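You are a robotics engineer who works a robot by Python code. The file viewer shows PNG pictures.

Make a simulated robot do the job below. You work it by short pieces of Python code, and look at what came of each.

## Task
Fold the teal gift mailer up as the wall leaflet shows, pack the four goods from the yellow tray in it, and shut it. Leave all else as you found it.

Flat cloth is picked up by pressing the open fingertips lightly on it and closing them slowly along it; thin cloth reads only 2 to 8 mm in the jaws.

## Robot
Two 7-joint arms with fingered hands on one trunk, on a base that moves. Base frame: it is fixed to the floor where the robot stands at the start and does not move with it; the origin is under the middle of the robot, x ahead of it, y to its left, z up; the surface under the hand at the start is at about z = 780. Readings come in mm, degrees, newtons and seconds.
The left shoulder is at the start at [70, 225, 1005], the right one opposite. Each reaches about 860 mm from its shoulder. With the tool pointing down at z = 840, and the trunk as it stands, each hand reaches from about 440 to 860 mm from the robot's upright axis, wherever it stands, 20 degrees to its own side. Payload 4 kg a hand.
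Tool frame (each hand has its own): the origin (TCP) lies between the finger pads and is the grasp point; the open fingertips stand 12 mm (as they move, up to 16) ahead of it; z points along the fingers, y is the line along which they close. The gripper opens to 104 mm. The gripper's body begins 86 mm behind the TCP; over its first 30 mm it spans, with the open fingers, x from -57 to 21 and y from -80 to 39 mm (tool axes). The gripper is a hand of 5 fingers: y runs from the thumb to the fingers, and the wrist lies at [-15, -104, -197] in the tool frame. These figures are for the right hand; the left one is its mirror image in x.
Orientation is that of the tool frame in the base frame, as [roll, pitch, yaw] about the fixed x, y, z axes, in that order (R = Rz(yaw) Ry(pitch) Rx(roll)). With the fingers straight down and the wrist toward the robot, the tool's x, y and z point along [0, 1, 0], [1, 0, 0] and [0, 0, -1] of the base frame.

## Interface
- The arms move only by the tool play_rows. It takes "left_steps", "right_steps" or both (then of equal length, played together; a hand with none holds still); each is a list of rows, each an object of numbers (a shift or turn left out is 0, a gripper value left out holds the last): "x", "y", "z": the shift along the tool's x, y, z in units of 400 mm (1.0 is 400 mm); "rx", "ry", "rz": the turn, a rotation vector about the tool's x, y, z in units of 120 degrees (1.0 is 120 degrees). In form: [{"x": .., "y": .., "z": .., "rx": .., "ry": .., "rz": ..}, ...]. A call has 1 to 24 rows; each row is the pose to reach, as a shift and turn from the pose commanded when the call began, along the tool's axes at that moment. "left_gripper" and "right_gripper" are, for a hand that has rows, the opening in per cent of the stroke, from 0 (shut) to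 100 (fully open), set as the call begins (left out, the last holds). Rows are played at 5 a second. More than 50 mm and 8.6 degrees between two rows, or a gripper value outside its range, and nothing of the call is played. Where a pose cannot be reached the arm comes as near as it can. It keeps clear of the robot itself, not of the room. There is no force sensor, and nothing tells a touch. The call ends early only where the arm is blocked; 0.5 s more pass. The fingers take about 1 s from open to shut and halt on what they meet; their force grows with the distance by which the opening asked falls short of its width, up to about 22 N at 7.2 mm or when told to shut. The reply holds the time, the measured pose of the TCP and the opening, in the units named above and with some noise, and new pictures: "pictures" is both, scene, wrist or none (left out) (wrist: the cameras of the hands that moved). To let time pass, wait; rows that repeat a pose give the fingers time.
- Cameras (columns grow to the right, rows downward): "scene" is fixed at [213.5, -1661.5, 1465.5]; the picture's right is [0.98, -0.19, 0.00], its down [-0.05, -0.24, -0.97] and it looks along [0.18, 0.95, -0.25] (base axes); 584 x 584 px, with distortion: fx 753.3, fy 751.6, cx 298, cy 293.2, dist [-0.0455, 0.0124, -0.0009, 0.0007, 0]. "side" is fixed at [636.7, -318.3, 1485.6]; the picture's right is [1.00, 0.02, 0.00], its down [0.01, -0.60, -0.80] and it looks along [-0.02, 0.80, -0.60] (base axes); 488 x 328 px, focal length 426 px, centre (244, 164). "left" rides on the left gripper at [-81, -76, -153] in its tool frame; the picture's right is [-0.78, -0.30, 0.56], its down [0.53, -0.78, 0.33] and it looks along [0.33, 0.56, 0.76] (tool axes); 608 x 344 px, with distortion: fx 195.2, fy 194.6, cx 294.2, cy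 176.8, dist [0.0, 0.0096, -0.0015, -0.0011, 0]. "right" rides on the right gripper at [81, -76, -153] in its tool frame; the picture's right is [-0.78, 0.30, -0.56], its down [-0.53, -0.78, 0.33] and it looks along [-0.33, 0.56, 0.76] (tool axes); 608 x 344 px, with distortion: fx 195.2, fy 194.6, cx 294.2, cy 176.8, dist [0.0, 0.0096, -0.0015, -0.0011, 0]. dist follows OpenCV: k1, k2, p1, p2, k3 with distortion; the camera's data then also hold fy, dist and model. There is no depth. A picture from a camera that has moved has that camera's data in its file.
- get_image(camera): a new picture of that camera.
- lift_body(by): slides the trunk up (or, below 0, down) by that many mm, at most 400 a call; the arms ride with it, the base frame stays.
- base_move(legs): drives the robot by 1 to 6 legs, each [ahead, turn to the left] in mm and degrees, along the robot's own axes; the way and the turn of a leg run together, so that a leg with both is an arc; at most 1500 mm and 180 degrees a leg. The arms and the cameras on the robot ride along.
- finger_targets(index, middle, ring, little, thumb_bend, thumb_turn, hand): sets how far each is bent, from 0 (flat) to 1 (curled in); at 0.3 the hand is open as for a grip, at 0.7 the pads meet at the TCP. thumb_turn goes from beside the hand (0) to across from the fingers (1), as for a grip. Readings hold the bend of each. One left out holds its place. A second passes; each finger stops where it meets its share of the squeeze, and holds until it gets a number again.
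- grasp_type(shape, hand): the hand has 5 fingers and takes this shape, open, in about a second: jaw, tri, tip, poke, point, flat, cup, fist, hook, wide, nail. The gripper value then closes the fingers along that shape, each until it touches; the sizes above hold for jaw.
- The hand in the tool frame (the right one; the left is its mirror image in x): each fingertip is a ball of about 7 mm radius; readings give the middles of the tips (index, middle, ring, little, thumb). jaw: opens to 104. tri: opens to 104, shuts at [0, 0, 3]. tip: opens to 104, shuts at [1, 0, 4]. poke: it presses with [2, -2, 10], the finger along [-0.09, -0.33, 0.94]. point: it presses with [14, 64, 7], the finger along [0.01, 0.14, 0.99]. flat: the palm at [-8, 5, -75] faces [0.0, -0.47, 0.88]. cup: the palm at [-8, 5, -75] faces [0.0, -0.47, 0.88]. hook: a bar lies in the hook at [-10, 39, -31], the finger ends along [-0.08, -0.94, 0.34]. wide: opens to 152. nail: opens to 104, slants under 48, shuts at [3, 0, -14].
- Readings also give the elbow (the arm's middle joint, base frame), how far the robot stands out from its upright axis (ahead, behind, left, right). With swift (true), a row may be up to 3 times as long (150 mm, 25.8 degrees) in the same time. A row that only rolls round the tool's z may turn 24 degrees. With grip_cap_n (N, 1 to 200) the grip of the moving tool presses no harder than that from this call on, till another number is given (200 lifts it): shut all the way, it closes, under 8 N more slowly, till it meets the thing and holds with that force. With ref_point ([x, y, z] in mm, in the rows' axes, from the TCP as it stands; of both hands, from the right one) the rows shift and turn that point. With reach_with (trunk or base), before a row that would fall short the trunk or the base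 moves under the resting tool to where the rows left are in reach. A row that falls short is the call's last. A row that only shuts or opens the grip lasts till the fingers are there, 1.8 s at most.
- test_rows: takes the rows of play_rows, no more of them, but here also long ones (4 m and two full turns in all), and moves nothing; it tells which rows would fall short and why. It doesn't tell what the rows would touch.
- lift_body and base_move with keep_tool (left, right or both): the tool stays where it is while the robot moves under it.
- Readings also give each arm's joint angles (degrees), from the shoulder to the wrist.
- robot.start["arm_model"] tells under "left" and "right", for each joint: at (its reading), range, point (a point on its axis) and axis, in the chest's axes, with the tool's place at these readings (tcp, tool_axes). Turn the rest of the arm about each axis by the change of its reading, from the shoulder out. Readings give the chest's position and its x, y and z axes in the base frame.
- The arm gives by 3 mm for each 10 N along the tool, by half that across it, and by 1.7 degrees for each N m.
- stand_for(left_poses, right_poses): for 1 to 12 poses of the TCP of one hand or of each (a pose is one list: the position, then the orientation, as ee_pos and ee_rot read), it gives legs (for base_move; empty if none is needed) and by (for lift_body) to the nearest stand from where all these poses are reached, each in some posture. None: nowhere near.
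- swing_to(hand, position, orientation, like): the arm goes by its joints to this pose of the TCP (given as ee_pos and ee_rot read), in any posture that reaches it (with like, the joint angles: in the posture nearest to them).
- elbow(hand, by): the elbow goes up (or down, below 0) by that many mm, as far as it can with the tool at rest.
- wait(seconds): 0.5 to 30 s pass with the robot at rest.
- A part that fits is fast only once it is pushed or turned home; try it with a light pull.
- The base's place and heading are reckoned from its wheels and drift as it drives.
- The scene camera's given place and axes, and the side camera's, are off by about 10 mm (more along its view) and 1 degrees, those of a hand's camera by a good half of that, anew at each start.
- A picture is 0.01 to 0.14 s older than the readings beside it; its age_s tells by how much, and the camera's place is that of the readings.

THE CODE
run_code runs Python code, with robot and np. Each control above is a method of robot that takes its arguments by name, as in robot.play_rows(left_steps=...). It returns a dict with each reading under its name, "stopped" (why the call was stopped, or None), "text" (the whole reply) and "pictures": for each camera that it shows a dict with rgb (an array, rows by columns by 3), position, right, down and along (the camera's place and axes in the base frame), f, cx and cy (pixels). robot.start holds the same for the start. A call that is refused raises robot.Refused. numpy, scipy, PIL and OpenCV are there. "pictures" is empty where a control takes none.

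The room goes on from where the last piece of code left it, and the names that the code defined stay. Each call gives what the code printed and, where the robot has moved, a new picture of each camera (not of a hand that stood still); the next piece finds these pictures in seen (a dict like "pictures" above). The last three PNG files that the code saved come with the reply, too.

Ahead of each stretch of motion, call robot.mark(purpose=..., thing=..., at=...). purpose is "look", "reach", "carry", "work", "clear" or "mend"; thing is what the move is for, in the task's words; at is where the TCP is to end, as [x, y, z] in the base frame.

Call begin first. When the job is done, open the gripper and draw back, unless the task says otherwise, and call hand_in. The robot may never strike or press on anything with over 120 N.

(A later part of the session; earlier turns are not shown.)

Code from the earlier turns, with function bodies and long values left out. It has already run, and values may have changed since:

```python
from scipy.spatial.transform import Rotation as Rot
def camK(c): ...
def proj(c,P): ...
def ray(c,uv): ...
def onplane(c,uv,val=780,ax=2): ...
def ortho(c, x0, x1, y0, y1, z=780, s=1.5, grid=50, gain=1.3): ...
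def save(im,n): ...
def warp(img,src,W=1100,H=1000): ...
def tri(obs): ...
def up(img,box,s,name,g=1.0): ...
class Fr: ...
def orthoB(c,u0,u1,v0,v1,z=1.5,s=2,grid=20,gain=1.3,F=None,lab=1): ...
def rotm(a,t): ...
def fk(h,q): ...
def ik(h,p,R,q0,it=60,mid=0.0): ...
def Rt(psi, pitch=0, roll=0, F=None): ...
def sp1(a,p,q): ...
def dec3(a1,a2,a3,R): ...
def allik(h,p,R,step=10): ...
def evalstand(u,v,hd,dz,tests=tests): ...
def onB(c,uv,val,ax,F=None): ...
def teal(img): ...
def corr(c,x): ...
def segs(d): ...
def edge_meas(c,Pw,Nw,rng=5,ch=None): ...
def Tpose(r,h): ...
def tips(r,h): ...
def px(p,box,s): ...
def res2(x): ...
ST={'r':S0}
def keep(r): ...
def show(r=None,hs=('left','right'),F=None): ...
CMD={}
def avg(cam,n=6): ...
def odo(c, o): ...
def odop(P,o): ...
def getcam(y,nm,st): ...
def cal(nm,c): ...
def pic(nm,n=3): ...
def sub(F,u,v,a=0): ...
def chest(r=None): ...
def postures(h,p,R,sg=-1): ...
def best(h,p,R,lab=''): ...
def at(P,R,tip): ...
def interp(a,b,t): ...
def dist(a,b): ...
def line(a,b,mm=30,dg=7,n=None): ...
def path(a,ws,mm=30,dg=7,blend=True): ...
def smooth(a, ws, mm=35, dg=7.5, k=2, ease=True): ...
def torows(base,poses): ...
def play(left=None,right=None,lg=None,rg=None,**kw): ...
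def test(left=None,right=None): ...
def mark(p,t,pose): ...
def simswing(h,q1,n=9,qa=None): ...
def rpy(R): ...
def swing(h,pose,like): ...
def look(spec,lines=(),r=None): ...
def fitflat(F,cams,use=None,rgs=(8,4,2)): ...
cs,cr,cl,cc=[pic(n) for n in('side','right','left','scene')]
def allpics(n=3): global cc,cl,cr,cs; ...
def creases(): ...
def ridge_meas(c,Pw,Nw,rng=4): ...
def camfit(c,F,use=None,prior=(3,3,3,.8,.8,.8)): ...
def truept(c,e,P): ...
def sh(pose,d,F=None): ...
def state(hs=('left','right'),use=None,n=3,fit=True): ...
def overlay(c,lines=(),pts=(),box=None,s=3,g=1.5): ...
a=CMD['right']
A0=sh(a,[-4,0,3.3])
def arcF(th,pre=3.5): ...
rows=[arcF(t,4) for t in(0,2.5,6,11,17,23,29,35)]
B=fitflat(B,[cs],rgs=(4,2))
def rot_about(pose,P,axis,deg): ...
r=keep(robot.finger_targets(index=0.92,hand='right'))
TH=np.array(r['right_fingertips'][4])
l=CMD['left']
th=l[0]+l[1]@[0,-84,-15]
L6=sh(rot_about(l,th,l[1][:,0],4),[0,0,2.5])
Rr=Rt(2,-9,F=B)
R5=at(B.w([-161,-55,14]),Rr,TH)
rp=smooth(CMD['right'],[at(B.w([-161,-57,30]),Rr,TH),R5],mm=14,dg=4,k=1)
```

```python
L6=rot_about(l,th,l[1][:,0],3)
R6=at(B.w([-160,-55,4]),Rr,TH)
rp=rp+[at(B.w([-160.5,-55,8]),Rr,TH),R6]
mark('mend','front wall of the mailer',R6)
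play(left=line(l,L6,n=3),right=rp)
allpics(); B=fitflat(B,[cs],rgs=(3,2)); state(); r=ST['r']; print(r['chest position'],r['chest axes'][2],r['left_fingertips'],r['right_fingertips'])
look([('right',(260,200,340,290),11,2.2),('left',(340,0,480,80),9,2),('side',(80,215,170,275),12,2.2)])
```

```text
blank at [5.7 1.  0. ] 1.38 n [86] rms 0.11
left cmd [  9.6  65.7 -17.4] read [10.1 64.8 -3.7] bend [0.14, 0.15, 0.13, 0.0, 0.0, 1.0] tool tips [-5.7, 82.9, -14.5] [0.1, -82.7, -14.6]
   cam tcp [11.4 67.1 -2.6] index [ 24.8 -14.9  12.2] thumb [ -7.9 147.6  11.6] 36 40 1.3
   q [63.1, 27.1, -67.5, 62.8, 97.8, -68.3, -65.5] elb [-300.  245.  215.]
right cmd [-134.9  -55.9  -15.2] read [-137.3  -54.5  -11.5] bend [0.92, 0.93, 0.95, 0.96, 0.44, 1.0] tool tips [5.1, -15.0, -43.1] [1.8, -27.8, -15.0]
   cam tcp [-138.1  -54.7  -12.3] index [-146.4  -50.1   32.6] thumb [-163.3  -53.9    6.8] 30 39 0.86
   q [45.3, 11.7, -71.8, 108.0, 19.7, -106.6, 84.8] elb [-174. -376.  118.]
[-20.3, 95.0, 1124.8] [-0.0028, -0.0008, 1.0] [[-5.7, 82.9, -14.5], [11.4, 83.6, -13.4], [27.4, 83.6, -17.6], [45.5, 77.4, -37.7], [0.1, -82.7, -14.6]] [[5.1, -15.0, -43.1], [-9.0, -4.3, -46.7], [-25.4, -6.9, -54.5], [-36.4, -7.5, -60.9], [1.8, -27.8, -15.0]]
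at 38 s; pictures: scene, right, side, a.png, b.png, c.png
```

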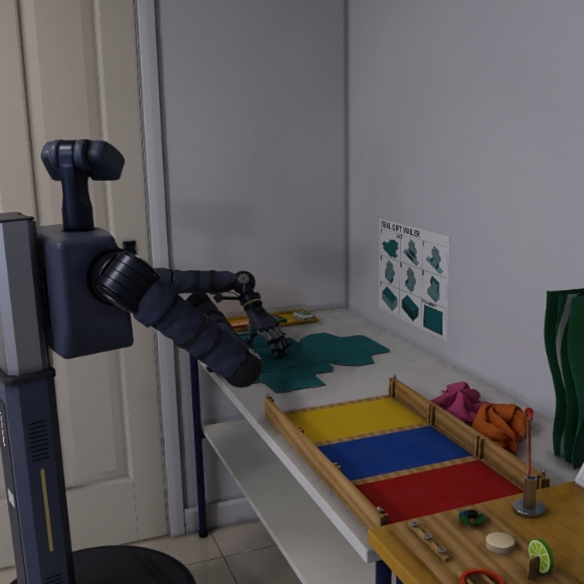

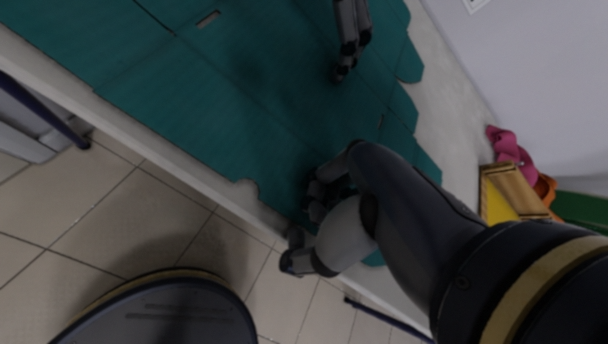

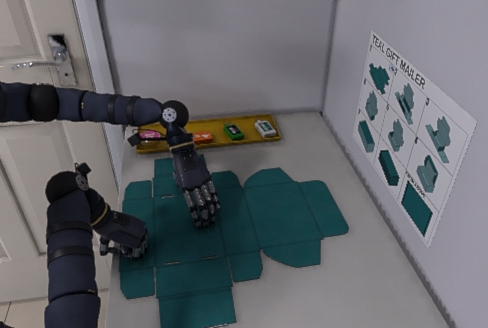

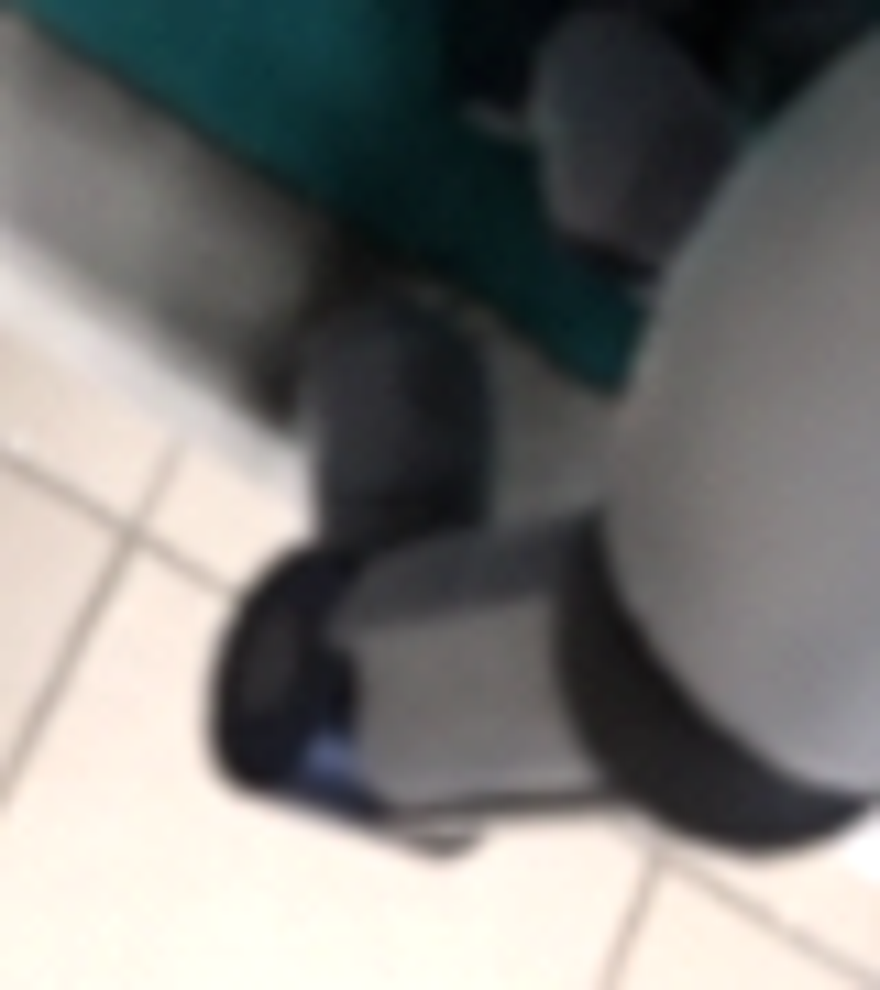

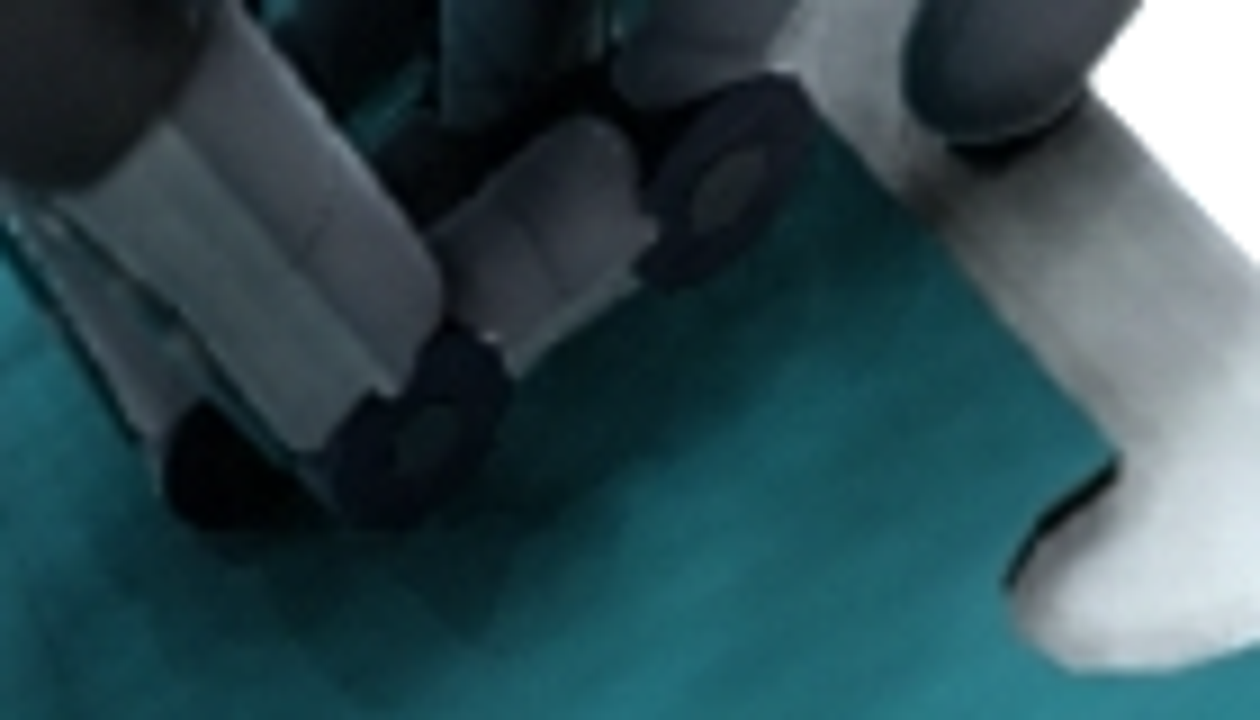

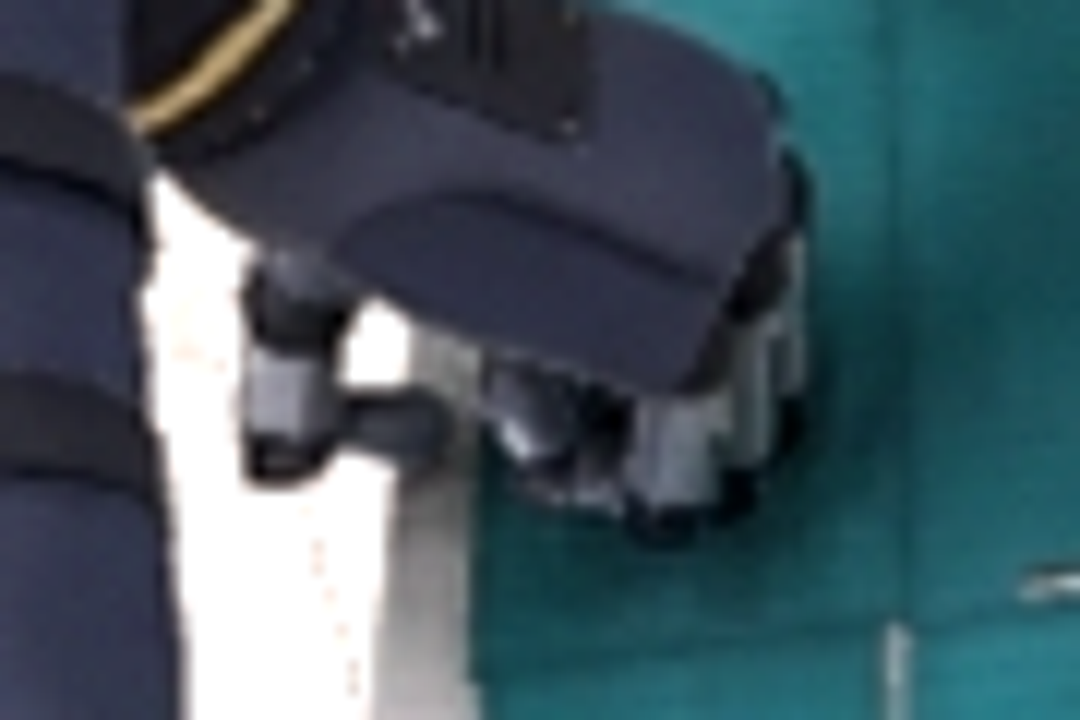

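```python
a=CMD['right']; l=CMD['left']; R7=sh(a,[14,0,-1])
mark('work','front wall of the mailer',R7)
play(left=[sh(l,[0,0,2.5])]*4,right=[sh(a,[4,0,-1]),sh(a,[8,0,-1]),sh(a,[11,0,-1]),R7])
allpics(); B=fitflat(B,[cs],rgs=(3,2)); state(); r=ST['r']; show(); print(r['chest position'],r['chest axes'][2])
look([('right',(260,200,340,290),11,2.2),('left',(340,0,480,80),9,2),('side',(80,215,170,275),12,2.2)])
```

```text
blank at [5.7 0.9 0. ] 1.39 n [85] rms 0.1
left cmd [  9.6  65.8 -14.9] read [10.2 64.3 -3.3] bend [0.14, 0.16, 0.13, 0.0, 0.0, 1.0] tool tips [-5.7, 82.9, -14.5] [0.1, -84.0, -15.3]
   cam tcp [11.2 66.2 -2. ] index [ 25.2 -15.8  12.1] thumb [ -9.  147.7  13.7] 36 39 1.32
   q [63.3, 26.9, -67.7, 62.7, 97.4, -68.4, -64.9] elb [-298.  247.  215.]
right cmd [-120.9  -55.8  -16.2] read [-127.   -55.   -10.5] bend [0.92, 0.93, 0.95, 0.96, 0.4, 1.0] tool tips [5.1, -15.0, -43.1] [1.7, -31.0, -14.4]
   cam tcp [-126.1  -54.4  -12. ] index [-134.  -50.   33.] thumb [-154.3  -54.     7.3] 33 41 0.99
   q [45.9, 12.0, -70.9, 106.6, 20.7, -105.2, 83.4] elb [-174. -379.  123.]
t 39.0 stopped None
left tcp [10.2 64.3 -3.3] lag [ 0.6 -1.5 11.6] rot [-2.5 -1.4  0. ] grip 151.9 bend [0.14, 0.16, 0.13, 0.0, 0.0, 1.0] 
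   tips [[24.0, -17.7, 10.8], [41.0, -13.9, 9.6], [56.3, -10.6, 14.4], [72.2, -0.5, 34.8], [-9.7, 145.8, 12.3]] 
   q [63.3, 26.9, -67.7, 62.7, 97.4, -68.4, -64.9] elb [-297.  253.  215.]
right tcp [-127.   -55.   -10.5] lag [-6.1  0.7  5.7] rot [0.4 0.4 0.4] grip 17.5 bend [0.92, 0.93, 0.95, 0.96, 0.4, 1.0] 
   tips [[-134.9, -50.6, 34.5], [-123.2, -64.2, 36.2], [-123.8, -80.7, 44.2], [-122.9, -91.7, 50.6], [-155.2, -54.7, 8.8]] 
   q [45.9, 12.0, -70.9, 106.6, 20.7, -105.2, 83.4] elb [-188. -375.  123.]
[-21.5, 93.2, 1125.3] [-0.0038, -0.0016, 1.0]
at 39 s; pictures: scene, right, side, a.png, b.png, c.png
```

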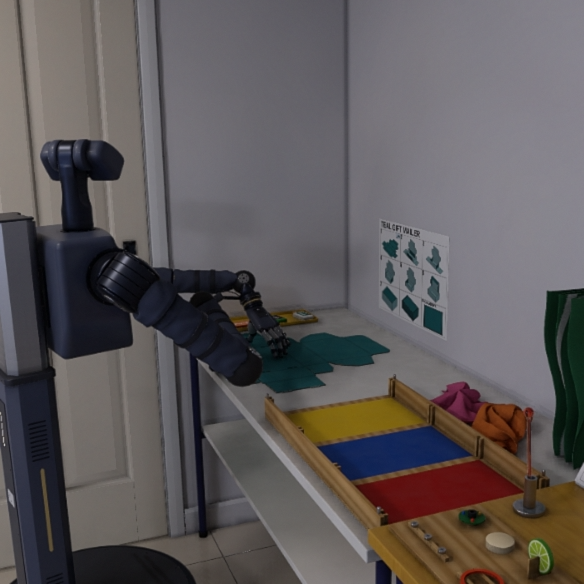

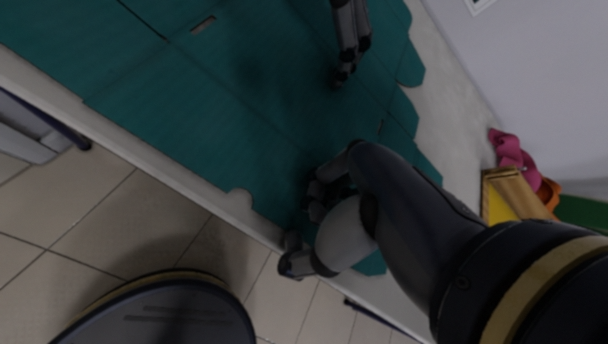

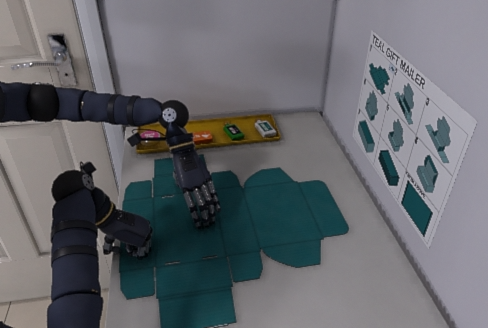

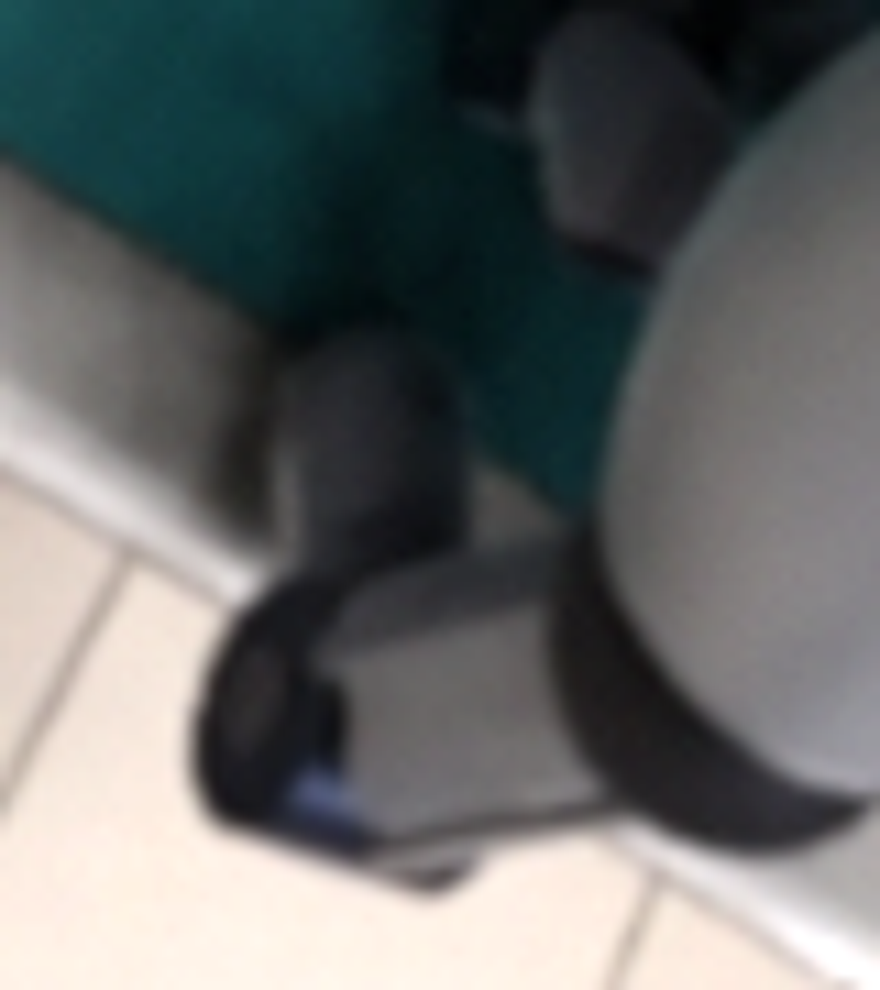

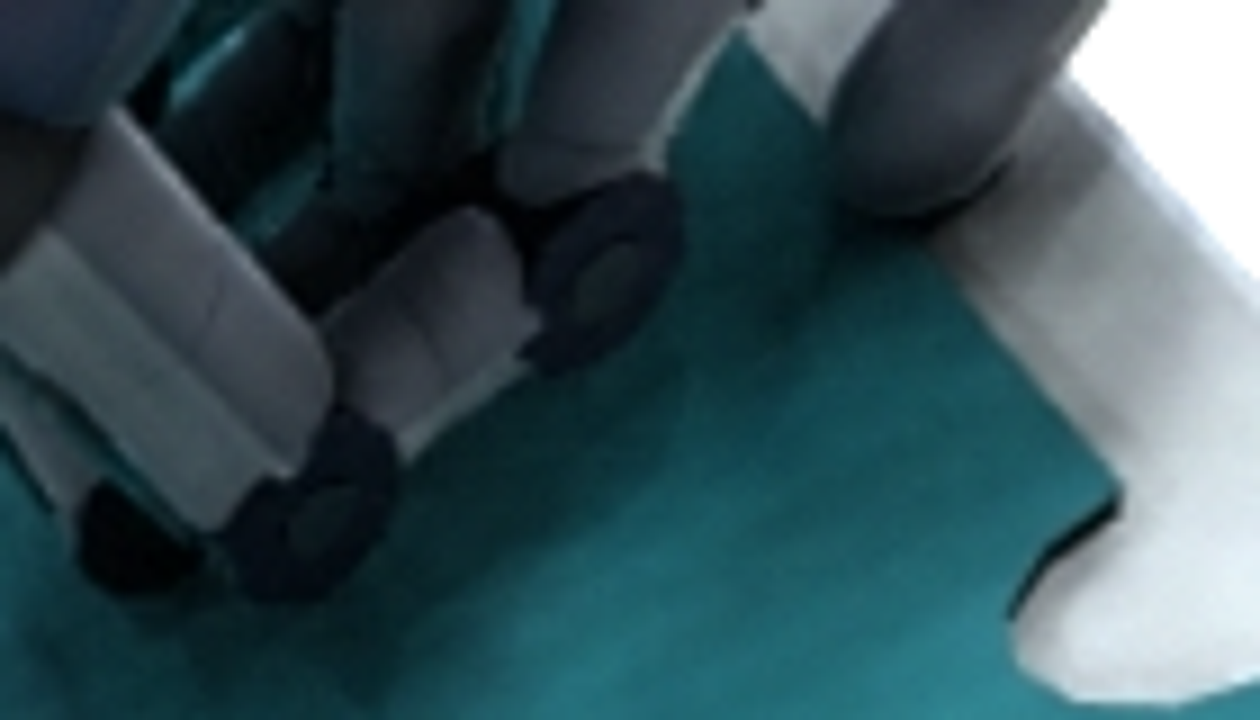

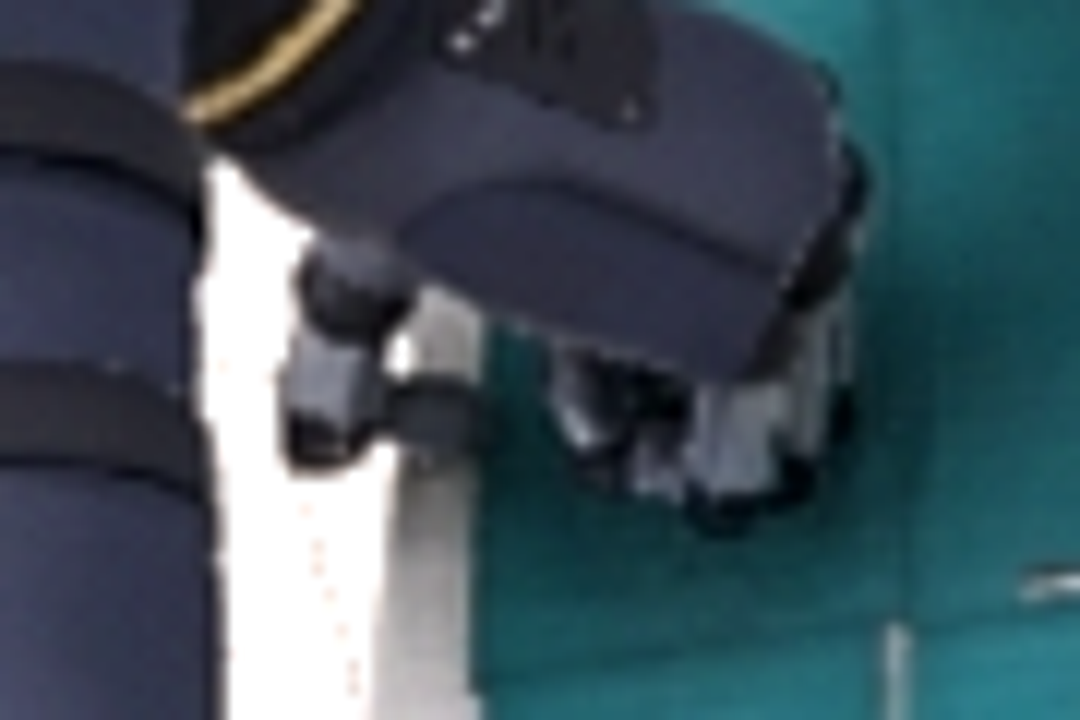

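```python
a=CMD['right']; rows=[sh(a,[-1,0,4]),sh(a,[-1.5,0,8]),sh(a,[-1.5,0,13]),sh(a,[-1,0,18])]
mark('work','front wall of the mailer',rows[-1])
play(right=rows)
state(fit=False); show(hs=['right'])
look([('right',(200,160,380,300),6,2.2),('left',(340,0,520,120),7,2),('side',(80,205,170,310),9,2.2)])
```

```text
left cmd [  9.6  65.8 -14.9] read [13.  63.1 -3.3] bend [0.14, 0.16, 0.13, 0.0, 0.0, 1.0] tool tips [-5.7, 82.9, -14.5] [0.1, -84.0, -15.3]
   index [ 26.9 -18.8  11.3] thumb [ -6.8 144.8  11.9]
   q [63.4, 27.0, -67.6, 63.0, 97.5, -68.5, -64.8] elb [-295.  244.  216.]
right cmd [-121.9  -55.8    1.8] read [-125.3  -55.8    1.9] bend [0.92, 0.93, 0.95, 0.96, 0.41, 1.0] tool tips [5.1, -15.0, -43.1] [1.7, -29.9, -12.9]
   index [-133.6  -51.    46.8] thumb [-152.8  -55.2   19.3]
   q [50.1, 12.5, -73.3, 107.7, 24.5, -106.3, 86.5] elb [-160. -378.  136.]
t 40.3 stopped None
right tcp [-125.3  -55.8    1.9] lag [-3.4 -0.1  0.1] rot [-0.   0.   0.2] grip 18.4 bend [0.92, 0.93, 0.95, 0.96, 0.41, 1.0] 
   tips [[-133.6, -51.0, 46.8], [-121.9, -64.7, 48.7], [-122.6, -81.1, 56.8], [-121.8, -92.1, 63.2], [-152.8, -55.2, 19.3]] 
   q [50.1, 12.5, -73.3, 107.7, 24.5, -106.3, 86.5] elb [-175. -374.  136.]
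at 40 s; pictures: scene, right, side, a.png, b.png, c.png
```

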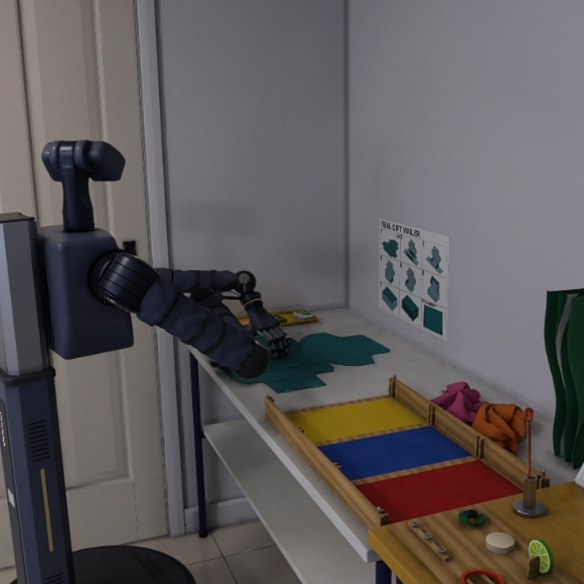

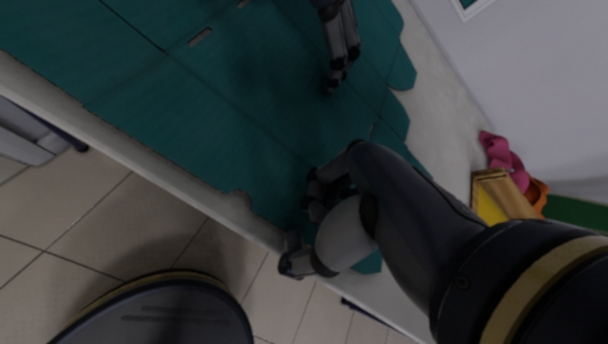

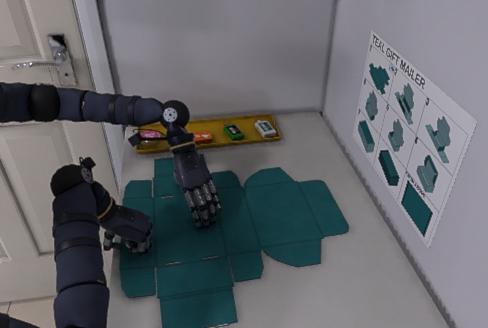

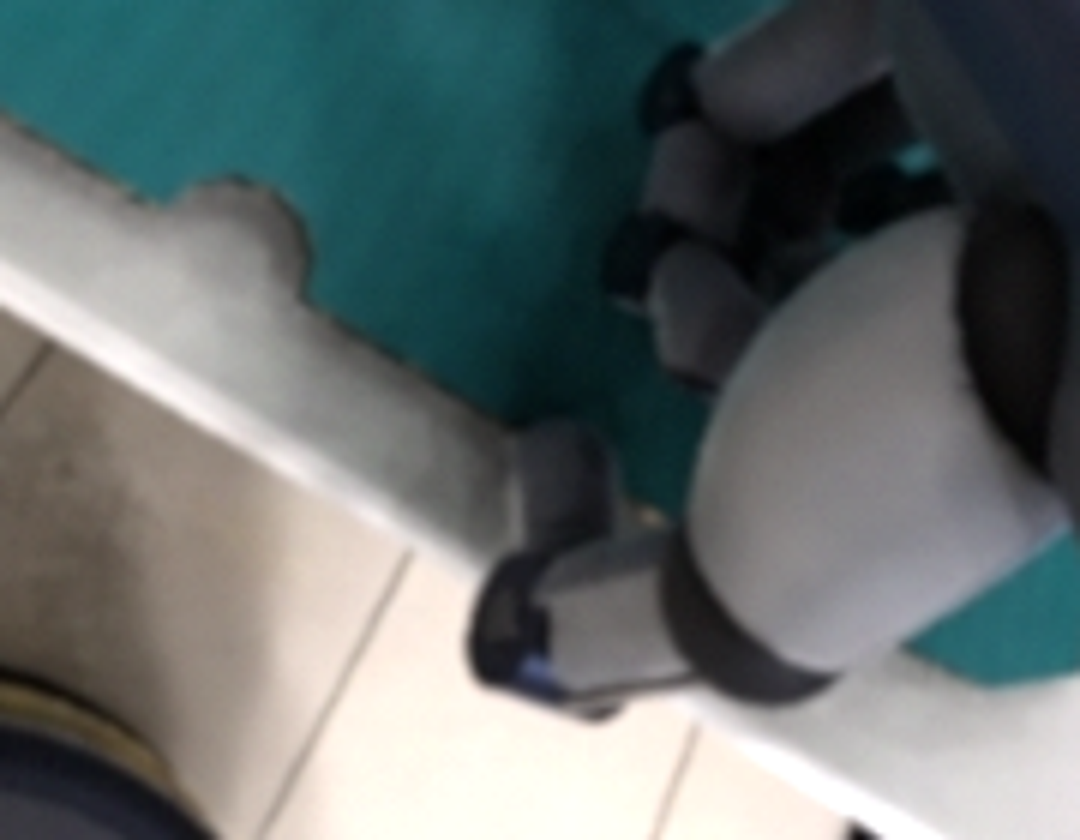

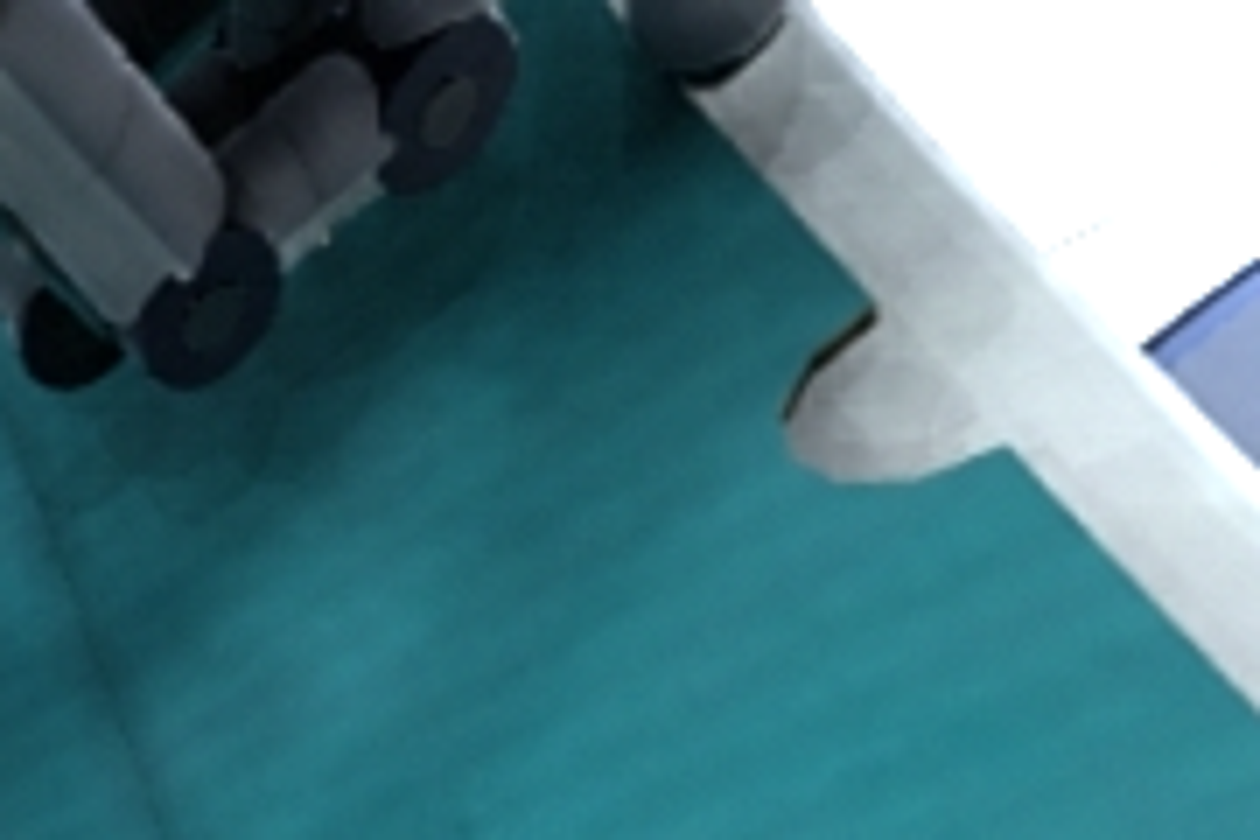

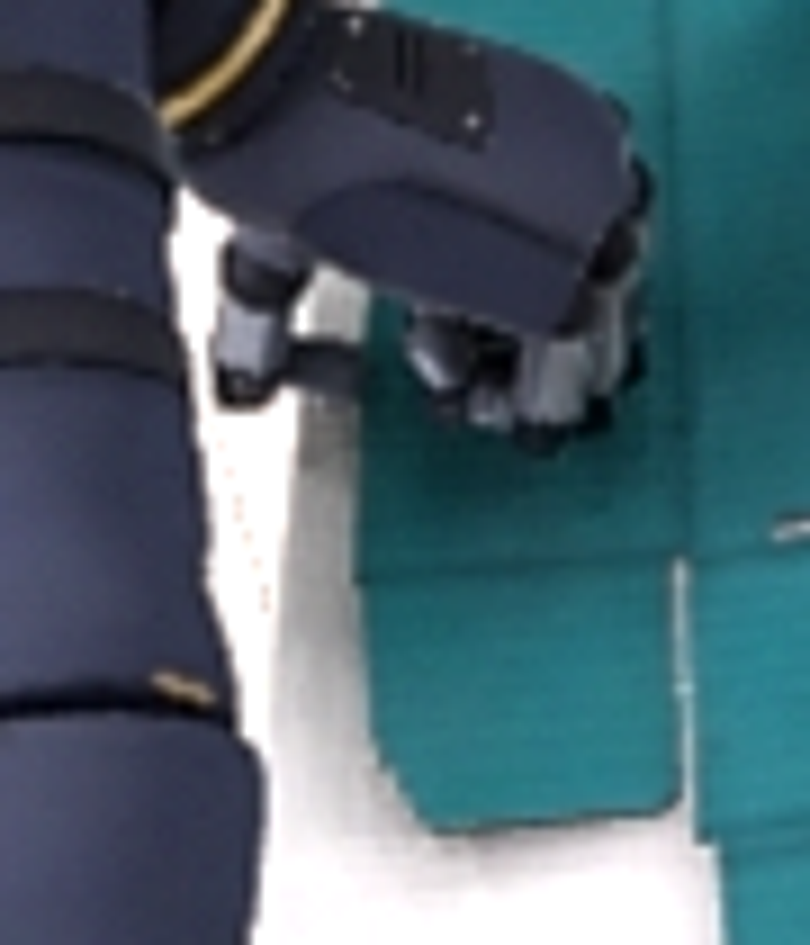

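```python
def hinge(p,ax,deg):
    M=np.eye(4);R=rotm(np.array(ax,float),np.radians(deg));M[:3,:3]=R;M[:3,3]=np.array(p)-R@np.array(p,float);return M
HZ=1.0
def model(A):
    g=lambda k:A.get(k,0.); P={}
    def add(n,M,pts): 
        q=np.array([[a,b,HZ,1] for a,b in pts]); P[n]=((q@M.T)[:,:3],M)
    I=np.eye(4); add('floor',I,[(-74.7,-113),(-74.7,113),(74.7,113),(74.7,-113)])
    MF=hinge((-74.7,0,HZ),(0,1,0),g('F')); add('F',MF,[(-74.7,-110.3),(-149.6,-110.3),(-149.6,-11),(-142,-8),(-138.7,0),(-142,8),(-149.6,11),(-149.6,110.3),(-74.7,110.3)])
    MB=hinge((74.7,0,HZ),(0,-1,0),g('B')); add('B',MB,[(74.7,-110.3),(149.6,-110.3),(149.6,110.3),(74.7,110.3)])
    ML=MB@hinge((149.6,0,HZ),(0,-1,0),g('L')); add('L',ML,[(149.6,-103),(295,-103),(295,103),(149.6,103)])
    MT=ML@hinge((295,0,HZ),(0,-1,0),g('K')); add('K',MT,[(295,-98),(344,-98),(358,-92),(364,-78),(364,78),(358,92),(344,98),(295,98)])
    for s,n in((1,'l'),(-1,'r')):
        for M,t,k in((MF,-1,'ef'),(MB,1,'eb')):
            add(k+n,M@hinge((0,s*110.3,HZ),(s,0,0),g(k+n)),[(t*78,s*110.3),(t*78,s*177),(t*81,s*180),(t*132,s*180),(t*144.5,s*155),(t*147.5,s*110.3)])
        MS=hinge((0,s*113,HZ),(s,0,0),g('S'+n)); add('S'+n,MS,[(-75,s*113),(-75,s*189),(75,s*189),(75,s*113)])
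        M2=MS@hinge((0,s*189,HZ),(s,0,0),g('T'+n)); add('T'+n,M2,[(-71.5,s*189),(-71.3,s*195.5),(71.3,s*195.5),(71.5,s*189)])
        M3=M2@hinge((0,s*195.5,HZ),(s,0,0),g('I'+n)); add('I'+n,M3,[(-71.3,s*195.5),(-68.8,s*268.5),(68.8,s*268.5),(71.3,s*195.5)])
        add('D'+n,ML@hinge((0,s*103,HZ),(s,0,0),g('D'+n)),[(153,s*103),(157,s*119),(168,s*134),(190,s*153),(215,s*168.2),(264.5,s*168.2),(287.5,s*103)])
    return P
def wire(A,F=None,only=None):
    F=F or B; return [F.w(np.r_[p,p[:1]]) for n,(p,M) in model(A).items() if only is None or n in only]
def mpt(A,n,u,v,off=0): return (model(A)[n][1]@[u,v,HZ+off,1])[:3]
ANG={'F':9.}
B=fitflat(B,[cs],use=lambda P:P[:,0]>-75,rgs=(3,2))
look([('right',(0,0,420,300),3,2.2),('left',(200,0,608,344),3,2),('side',(100,150,360,328),5,1.8)],wire(ANG))
```

```text
blank at [6.8 0.7 0. ] 1.71 n [71] rms 0.1
at 40 s; pictures: a.png, b.png, c.png
```

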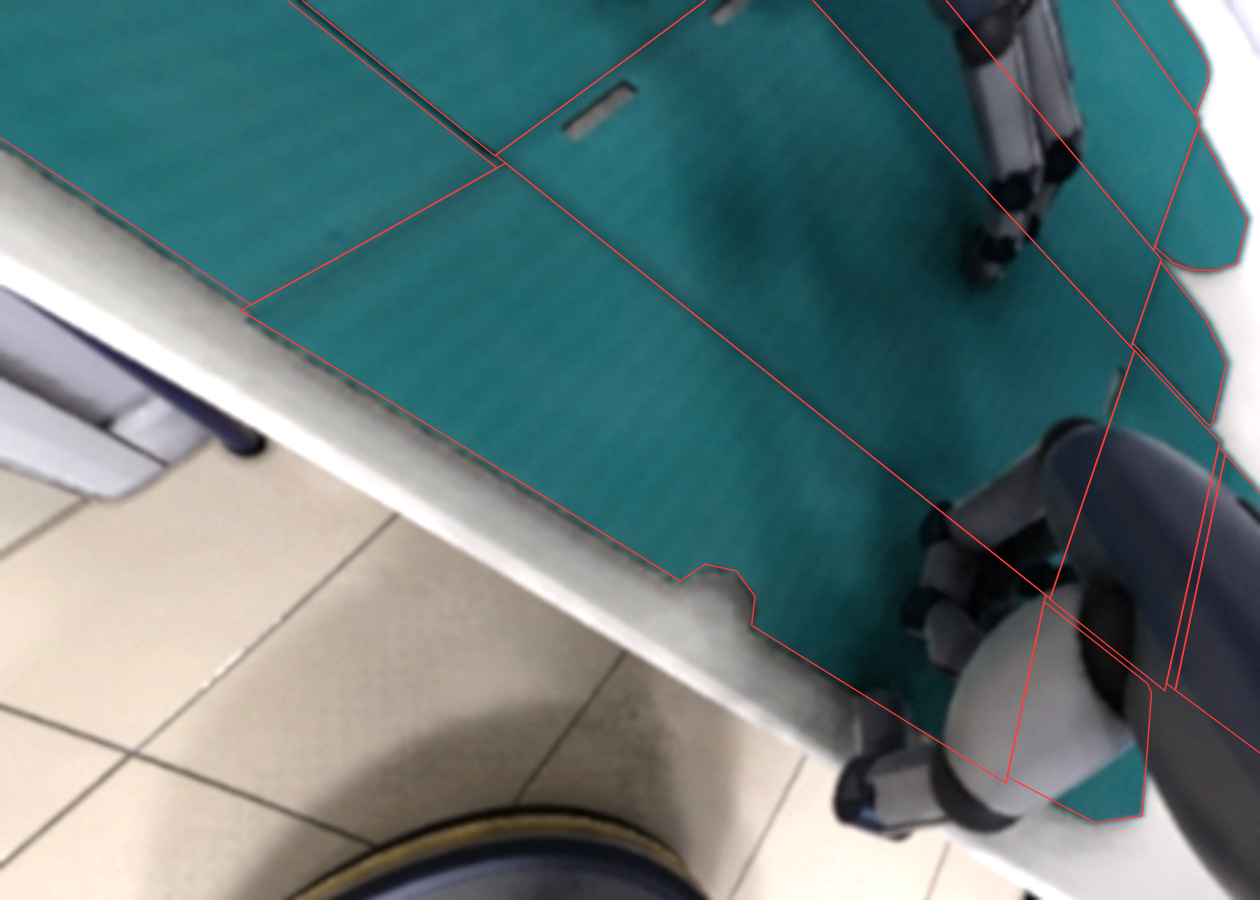

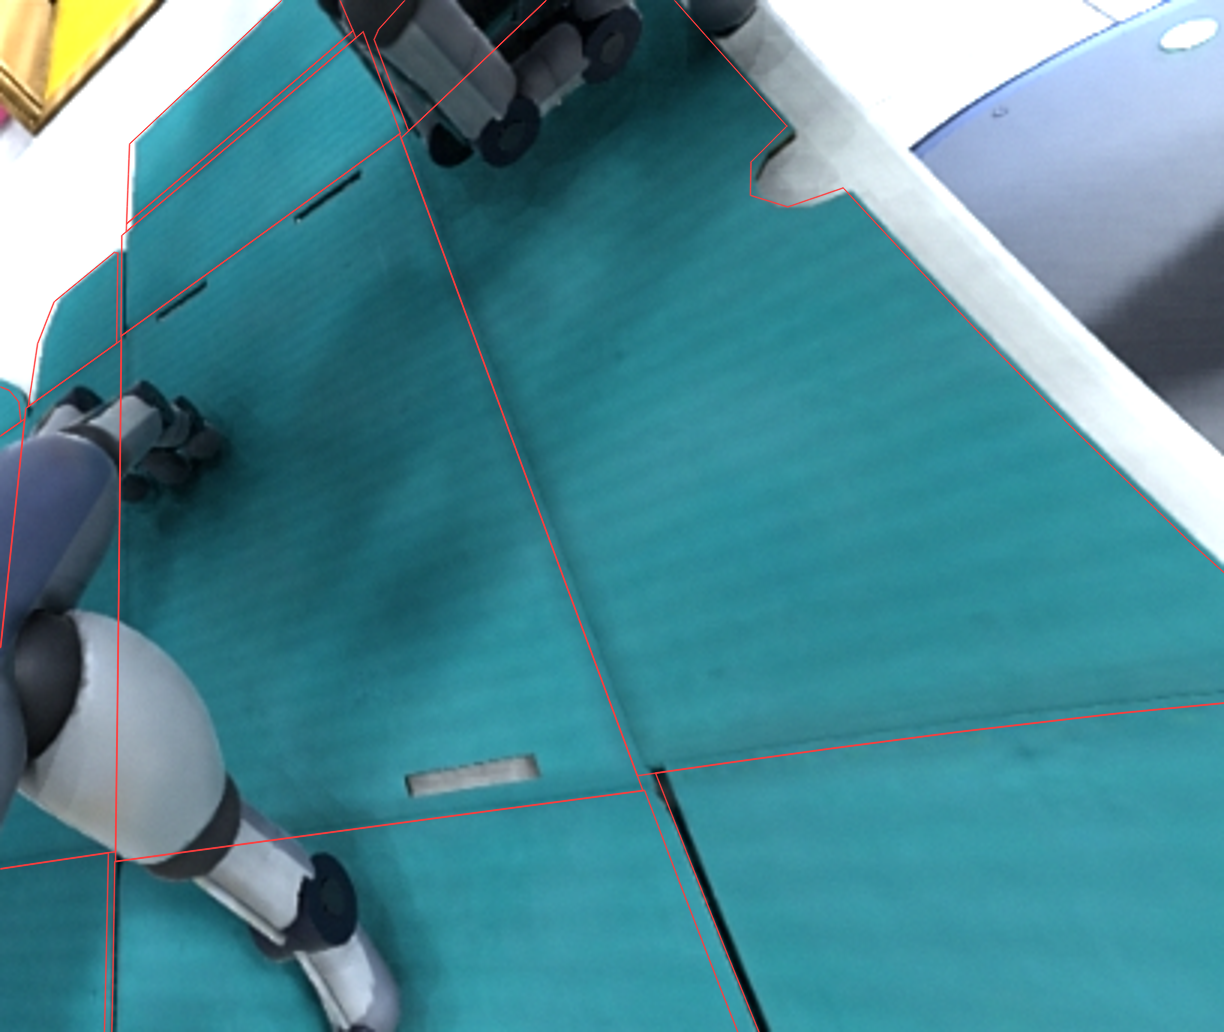

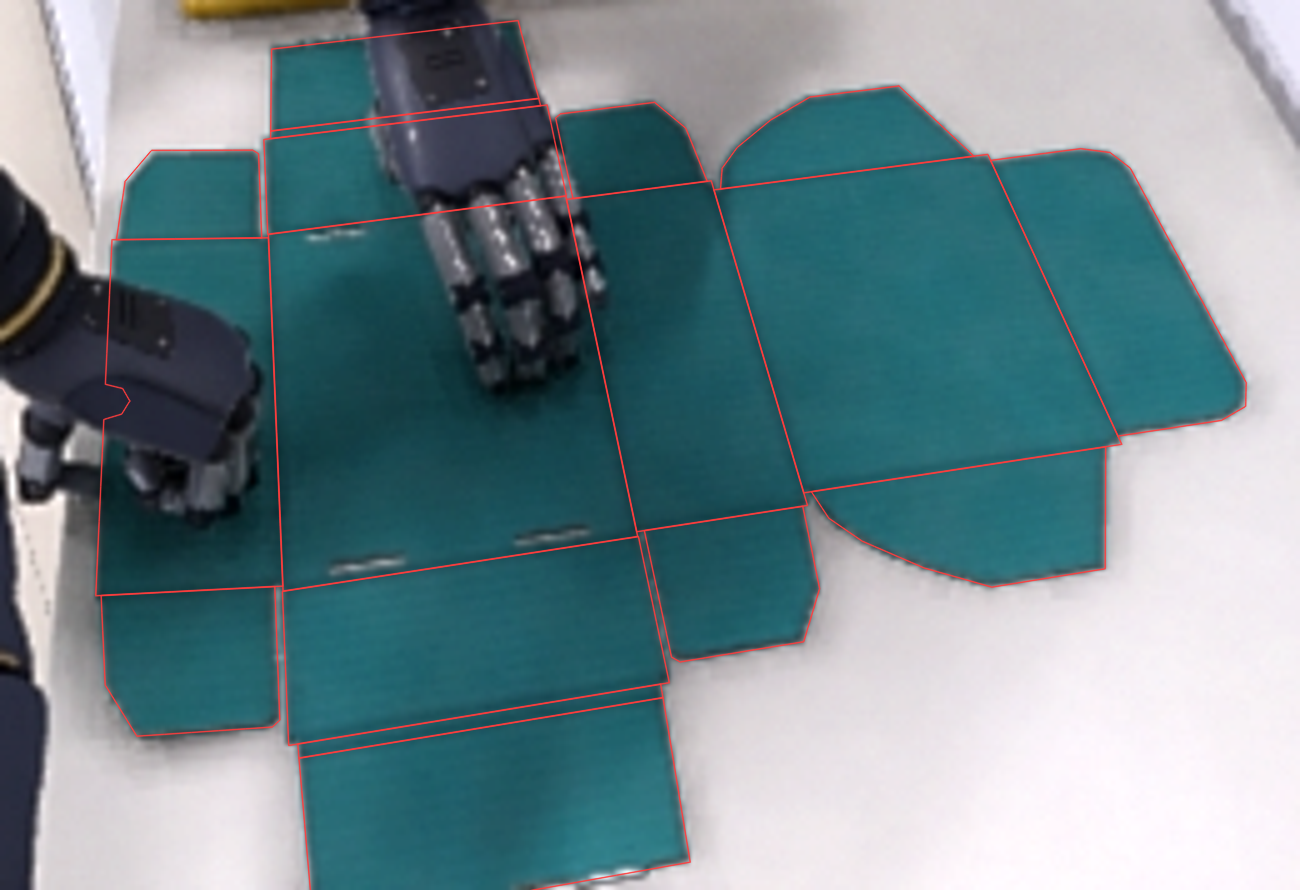

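```python
a=CMD['right']
def G(th,pre):
    t=np.radians(th); return np.array([-(74.9-pre)*np.cos(t),0,(74.9-pre)*np.sin(t)])
A1=sh(a,-G(9,5.4))
ths=[14,21,30,40,50,60,70,80,90,99,107,112]
rows=[sh(A1,G(t,np.interp(t,[9,30,112],[5.4,4.2,4.0]))) for t in ths]
test(right=rows)
mark('work','front wall of the mailer',rows[-1])
play(right=rows)
state(fit=False); show(hs=['right'])
ANG={'F':112.}
look([('right',(0,0,420,340),3,2.2),('left',(200,0,608,344),3,2),('side',(80,150,260,328),6,1.8)],wire(ANG,only=['F','efl','efr','floor']))
```

```text
every row is in reach
right fingertips at the last pose, as now bent (base frame): [[460.0, 329.0, 881.0], [475.0, 318.0, 884.0], [477.0, 302.0, 892.0], [480.0, 292.0, 898.0], [442.0, 321.0, 854.0]]
left cmd [  9.   65.9 -14.9] read [10.7 64.3 -3.4] bend [0.14, 0.16, 0.13, 0.0, 0.0, 1.0] tool tips [-5.7, 82.9, -14.5] [0.1, -84.0, -15.3]
   index [ 24.  -17.7  11. ] thumb [ -8.8 146.1  11.9]
   q [63.3, 27.1, -67.6, 62.9, 97.6, -68.6, -65.0] elb [-296.  243.  218.]
right cmd [-28.1 -54.9  56.7] read [-29.1 -55.   56.8] bend [0.92, 0.93, 0.95, 0.96, 0.43, 1.0] tool tips [5.1, -15.0, -43.1] [1.6, -28.3, -15.3]
   index [-37.4 -50.3 101.7] thumb [-54.7 -54.3  76.3]
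   q [60.8, 13.4, -67.7, 95.4, 33.7, -100.7, 76.7] elb [-126. -377.  191.]
t 43.2 stopped None
right tcp [-29.1 -55.   56.8] lag [-1.  -0.1  0.1] rot [ 0.1 -0.1  0.1] grip 15.8 bend [0.92, 0.93, 0.95, 0.96, 0.43, 1.0] 
   tips [[-37.4, -50.3, 101.7], [-25.8, -64.0, 103.6], [-26.6, -80.5, 111.7], [-25.9, -91.5, 118.1], [-54.7, -54.3, 76.3]] 
   q [60.8, 13.4, -67.7, 95.4, 33.7, -100.7, 76.7] elb [-144. -373.  191.]
at 43 s; pictures: scene, right, side, a.png, b.png, c.png
```

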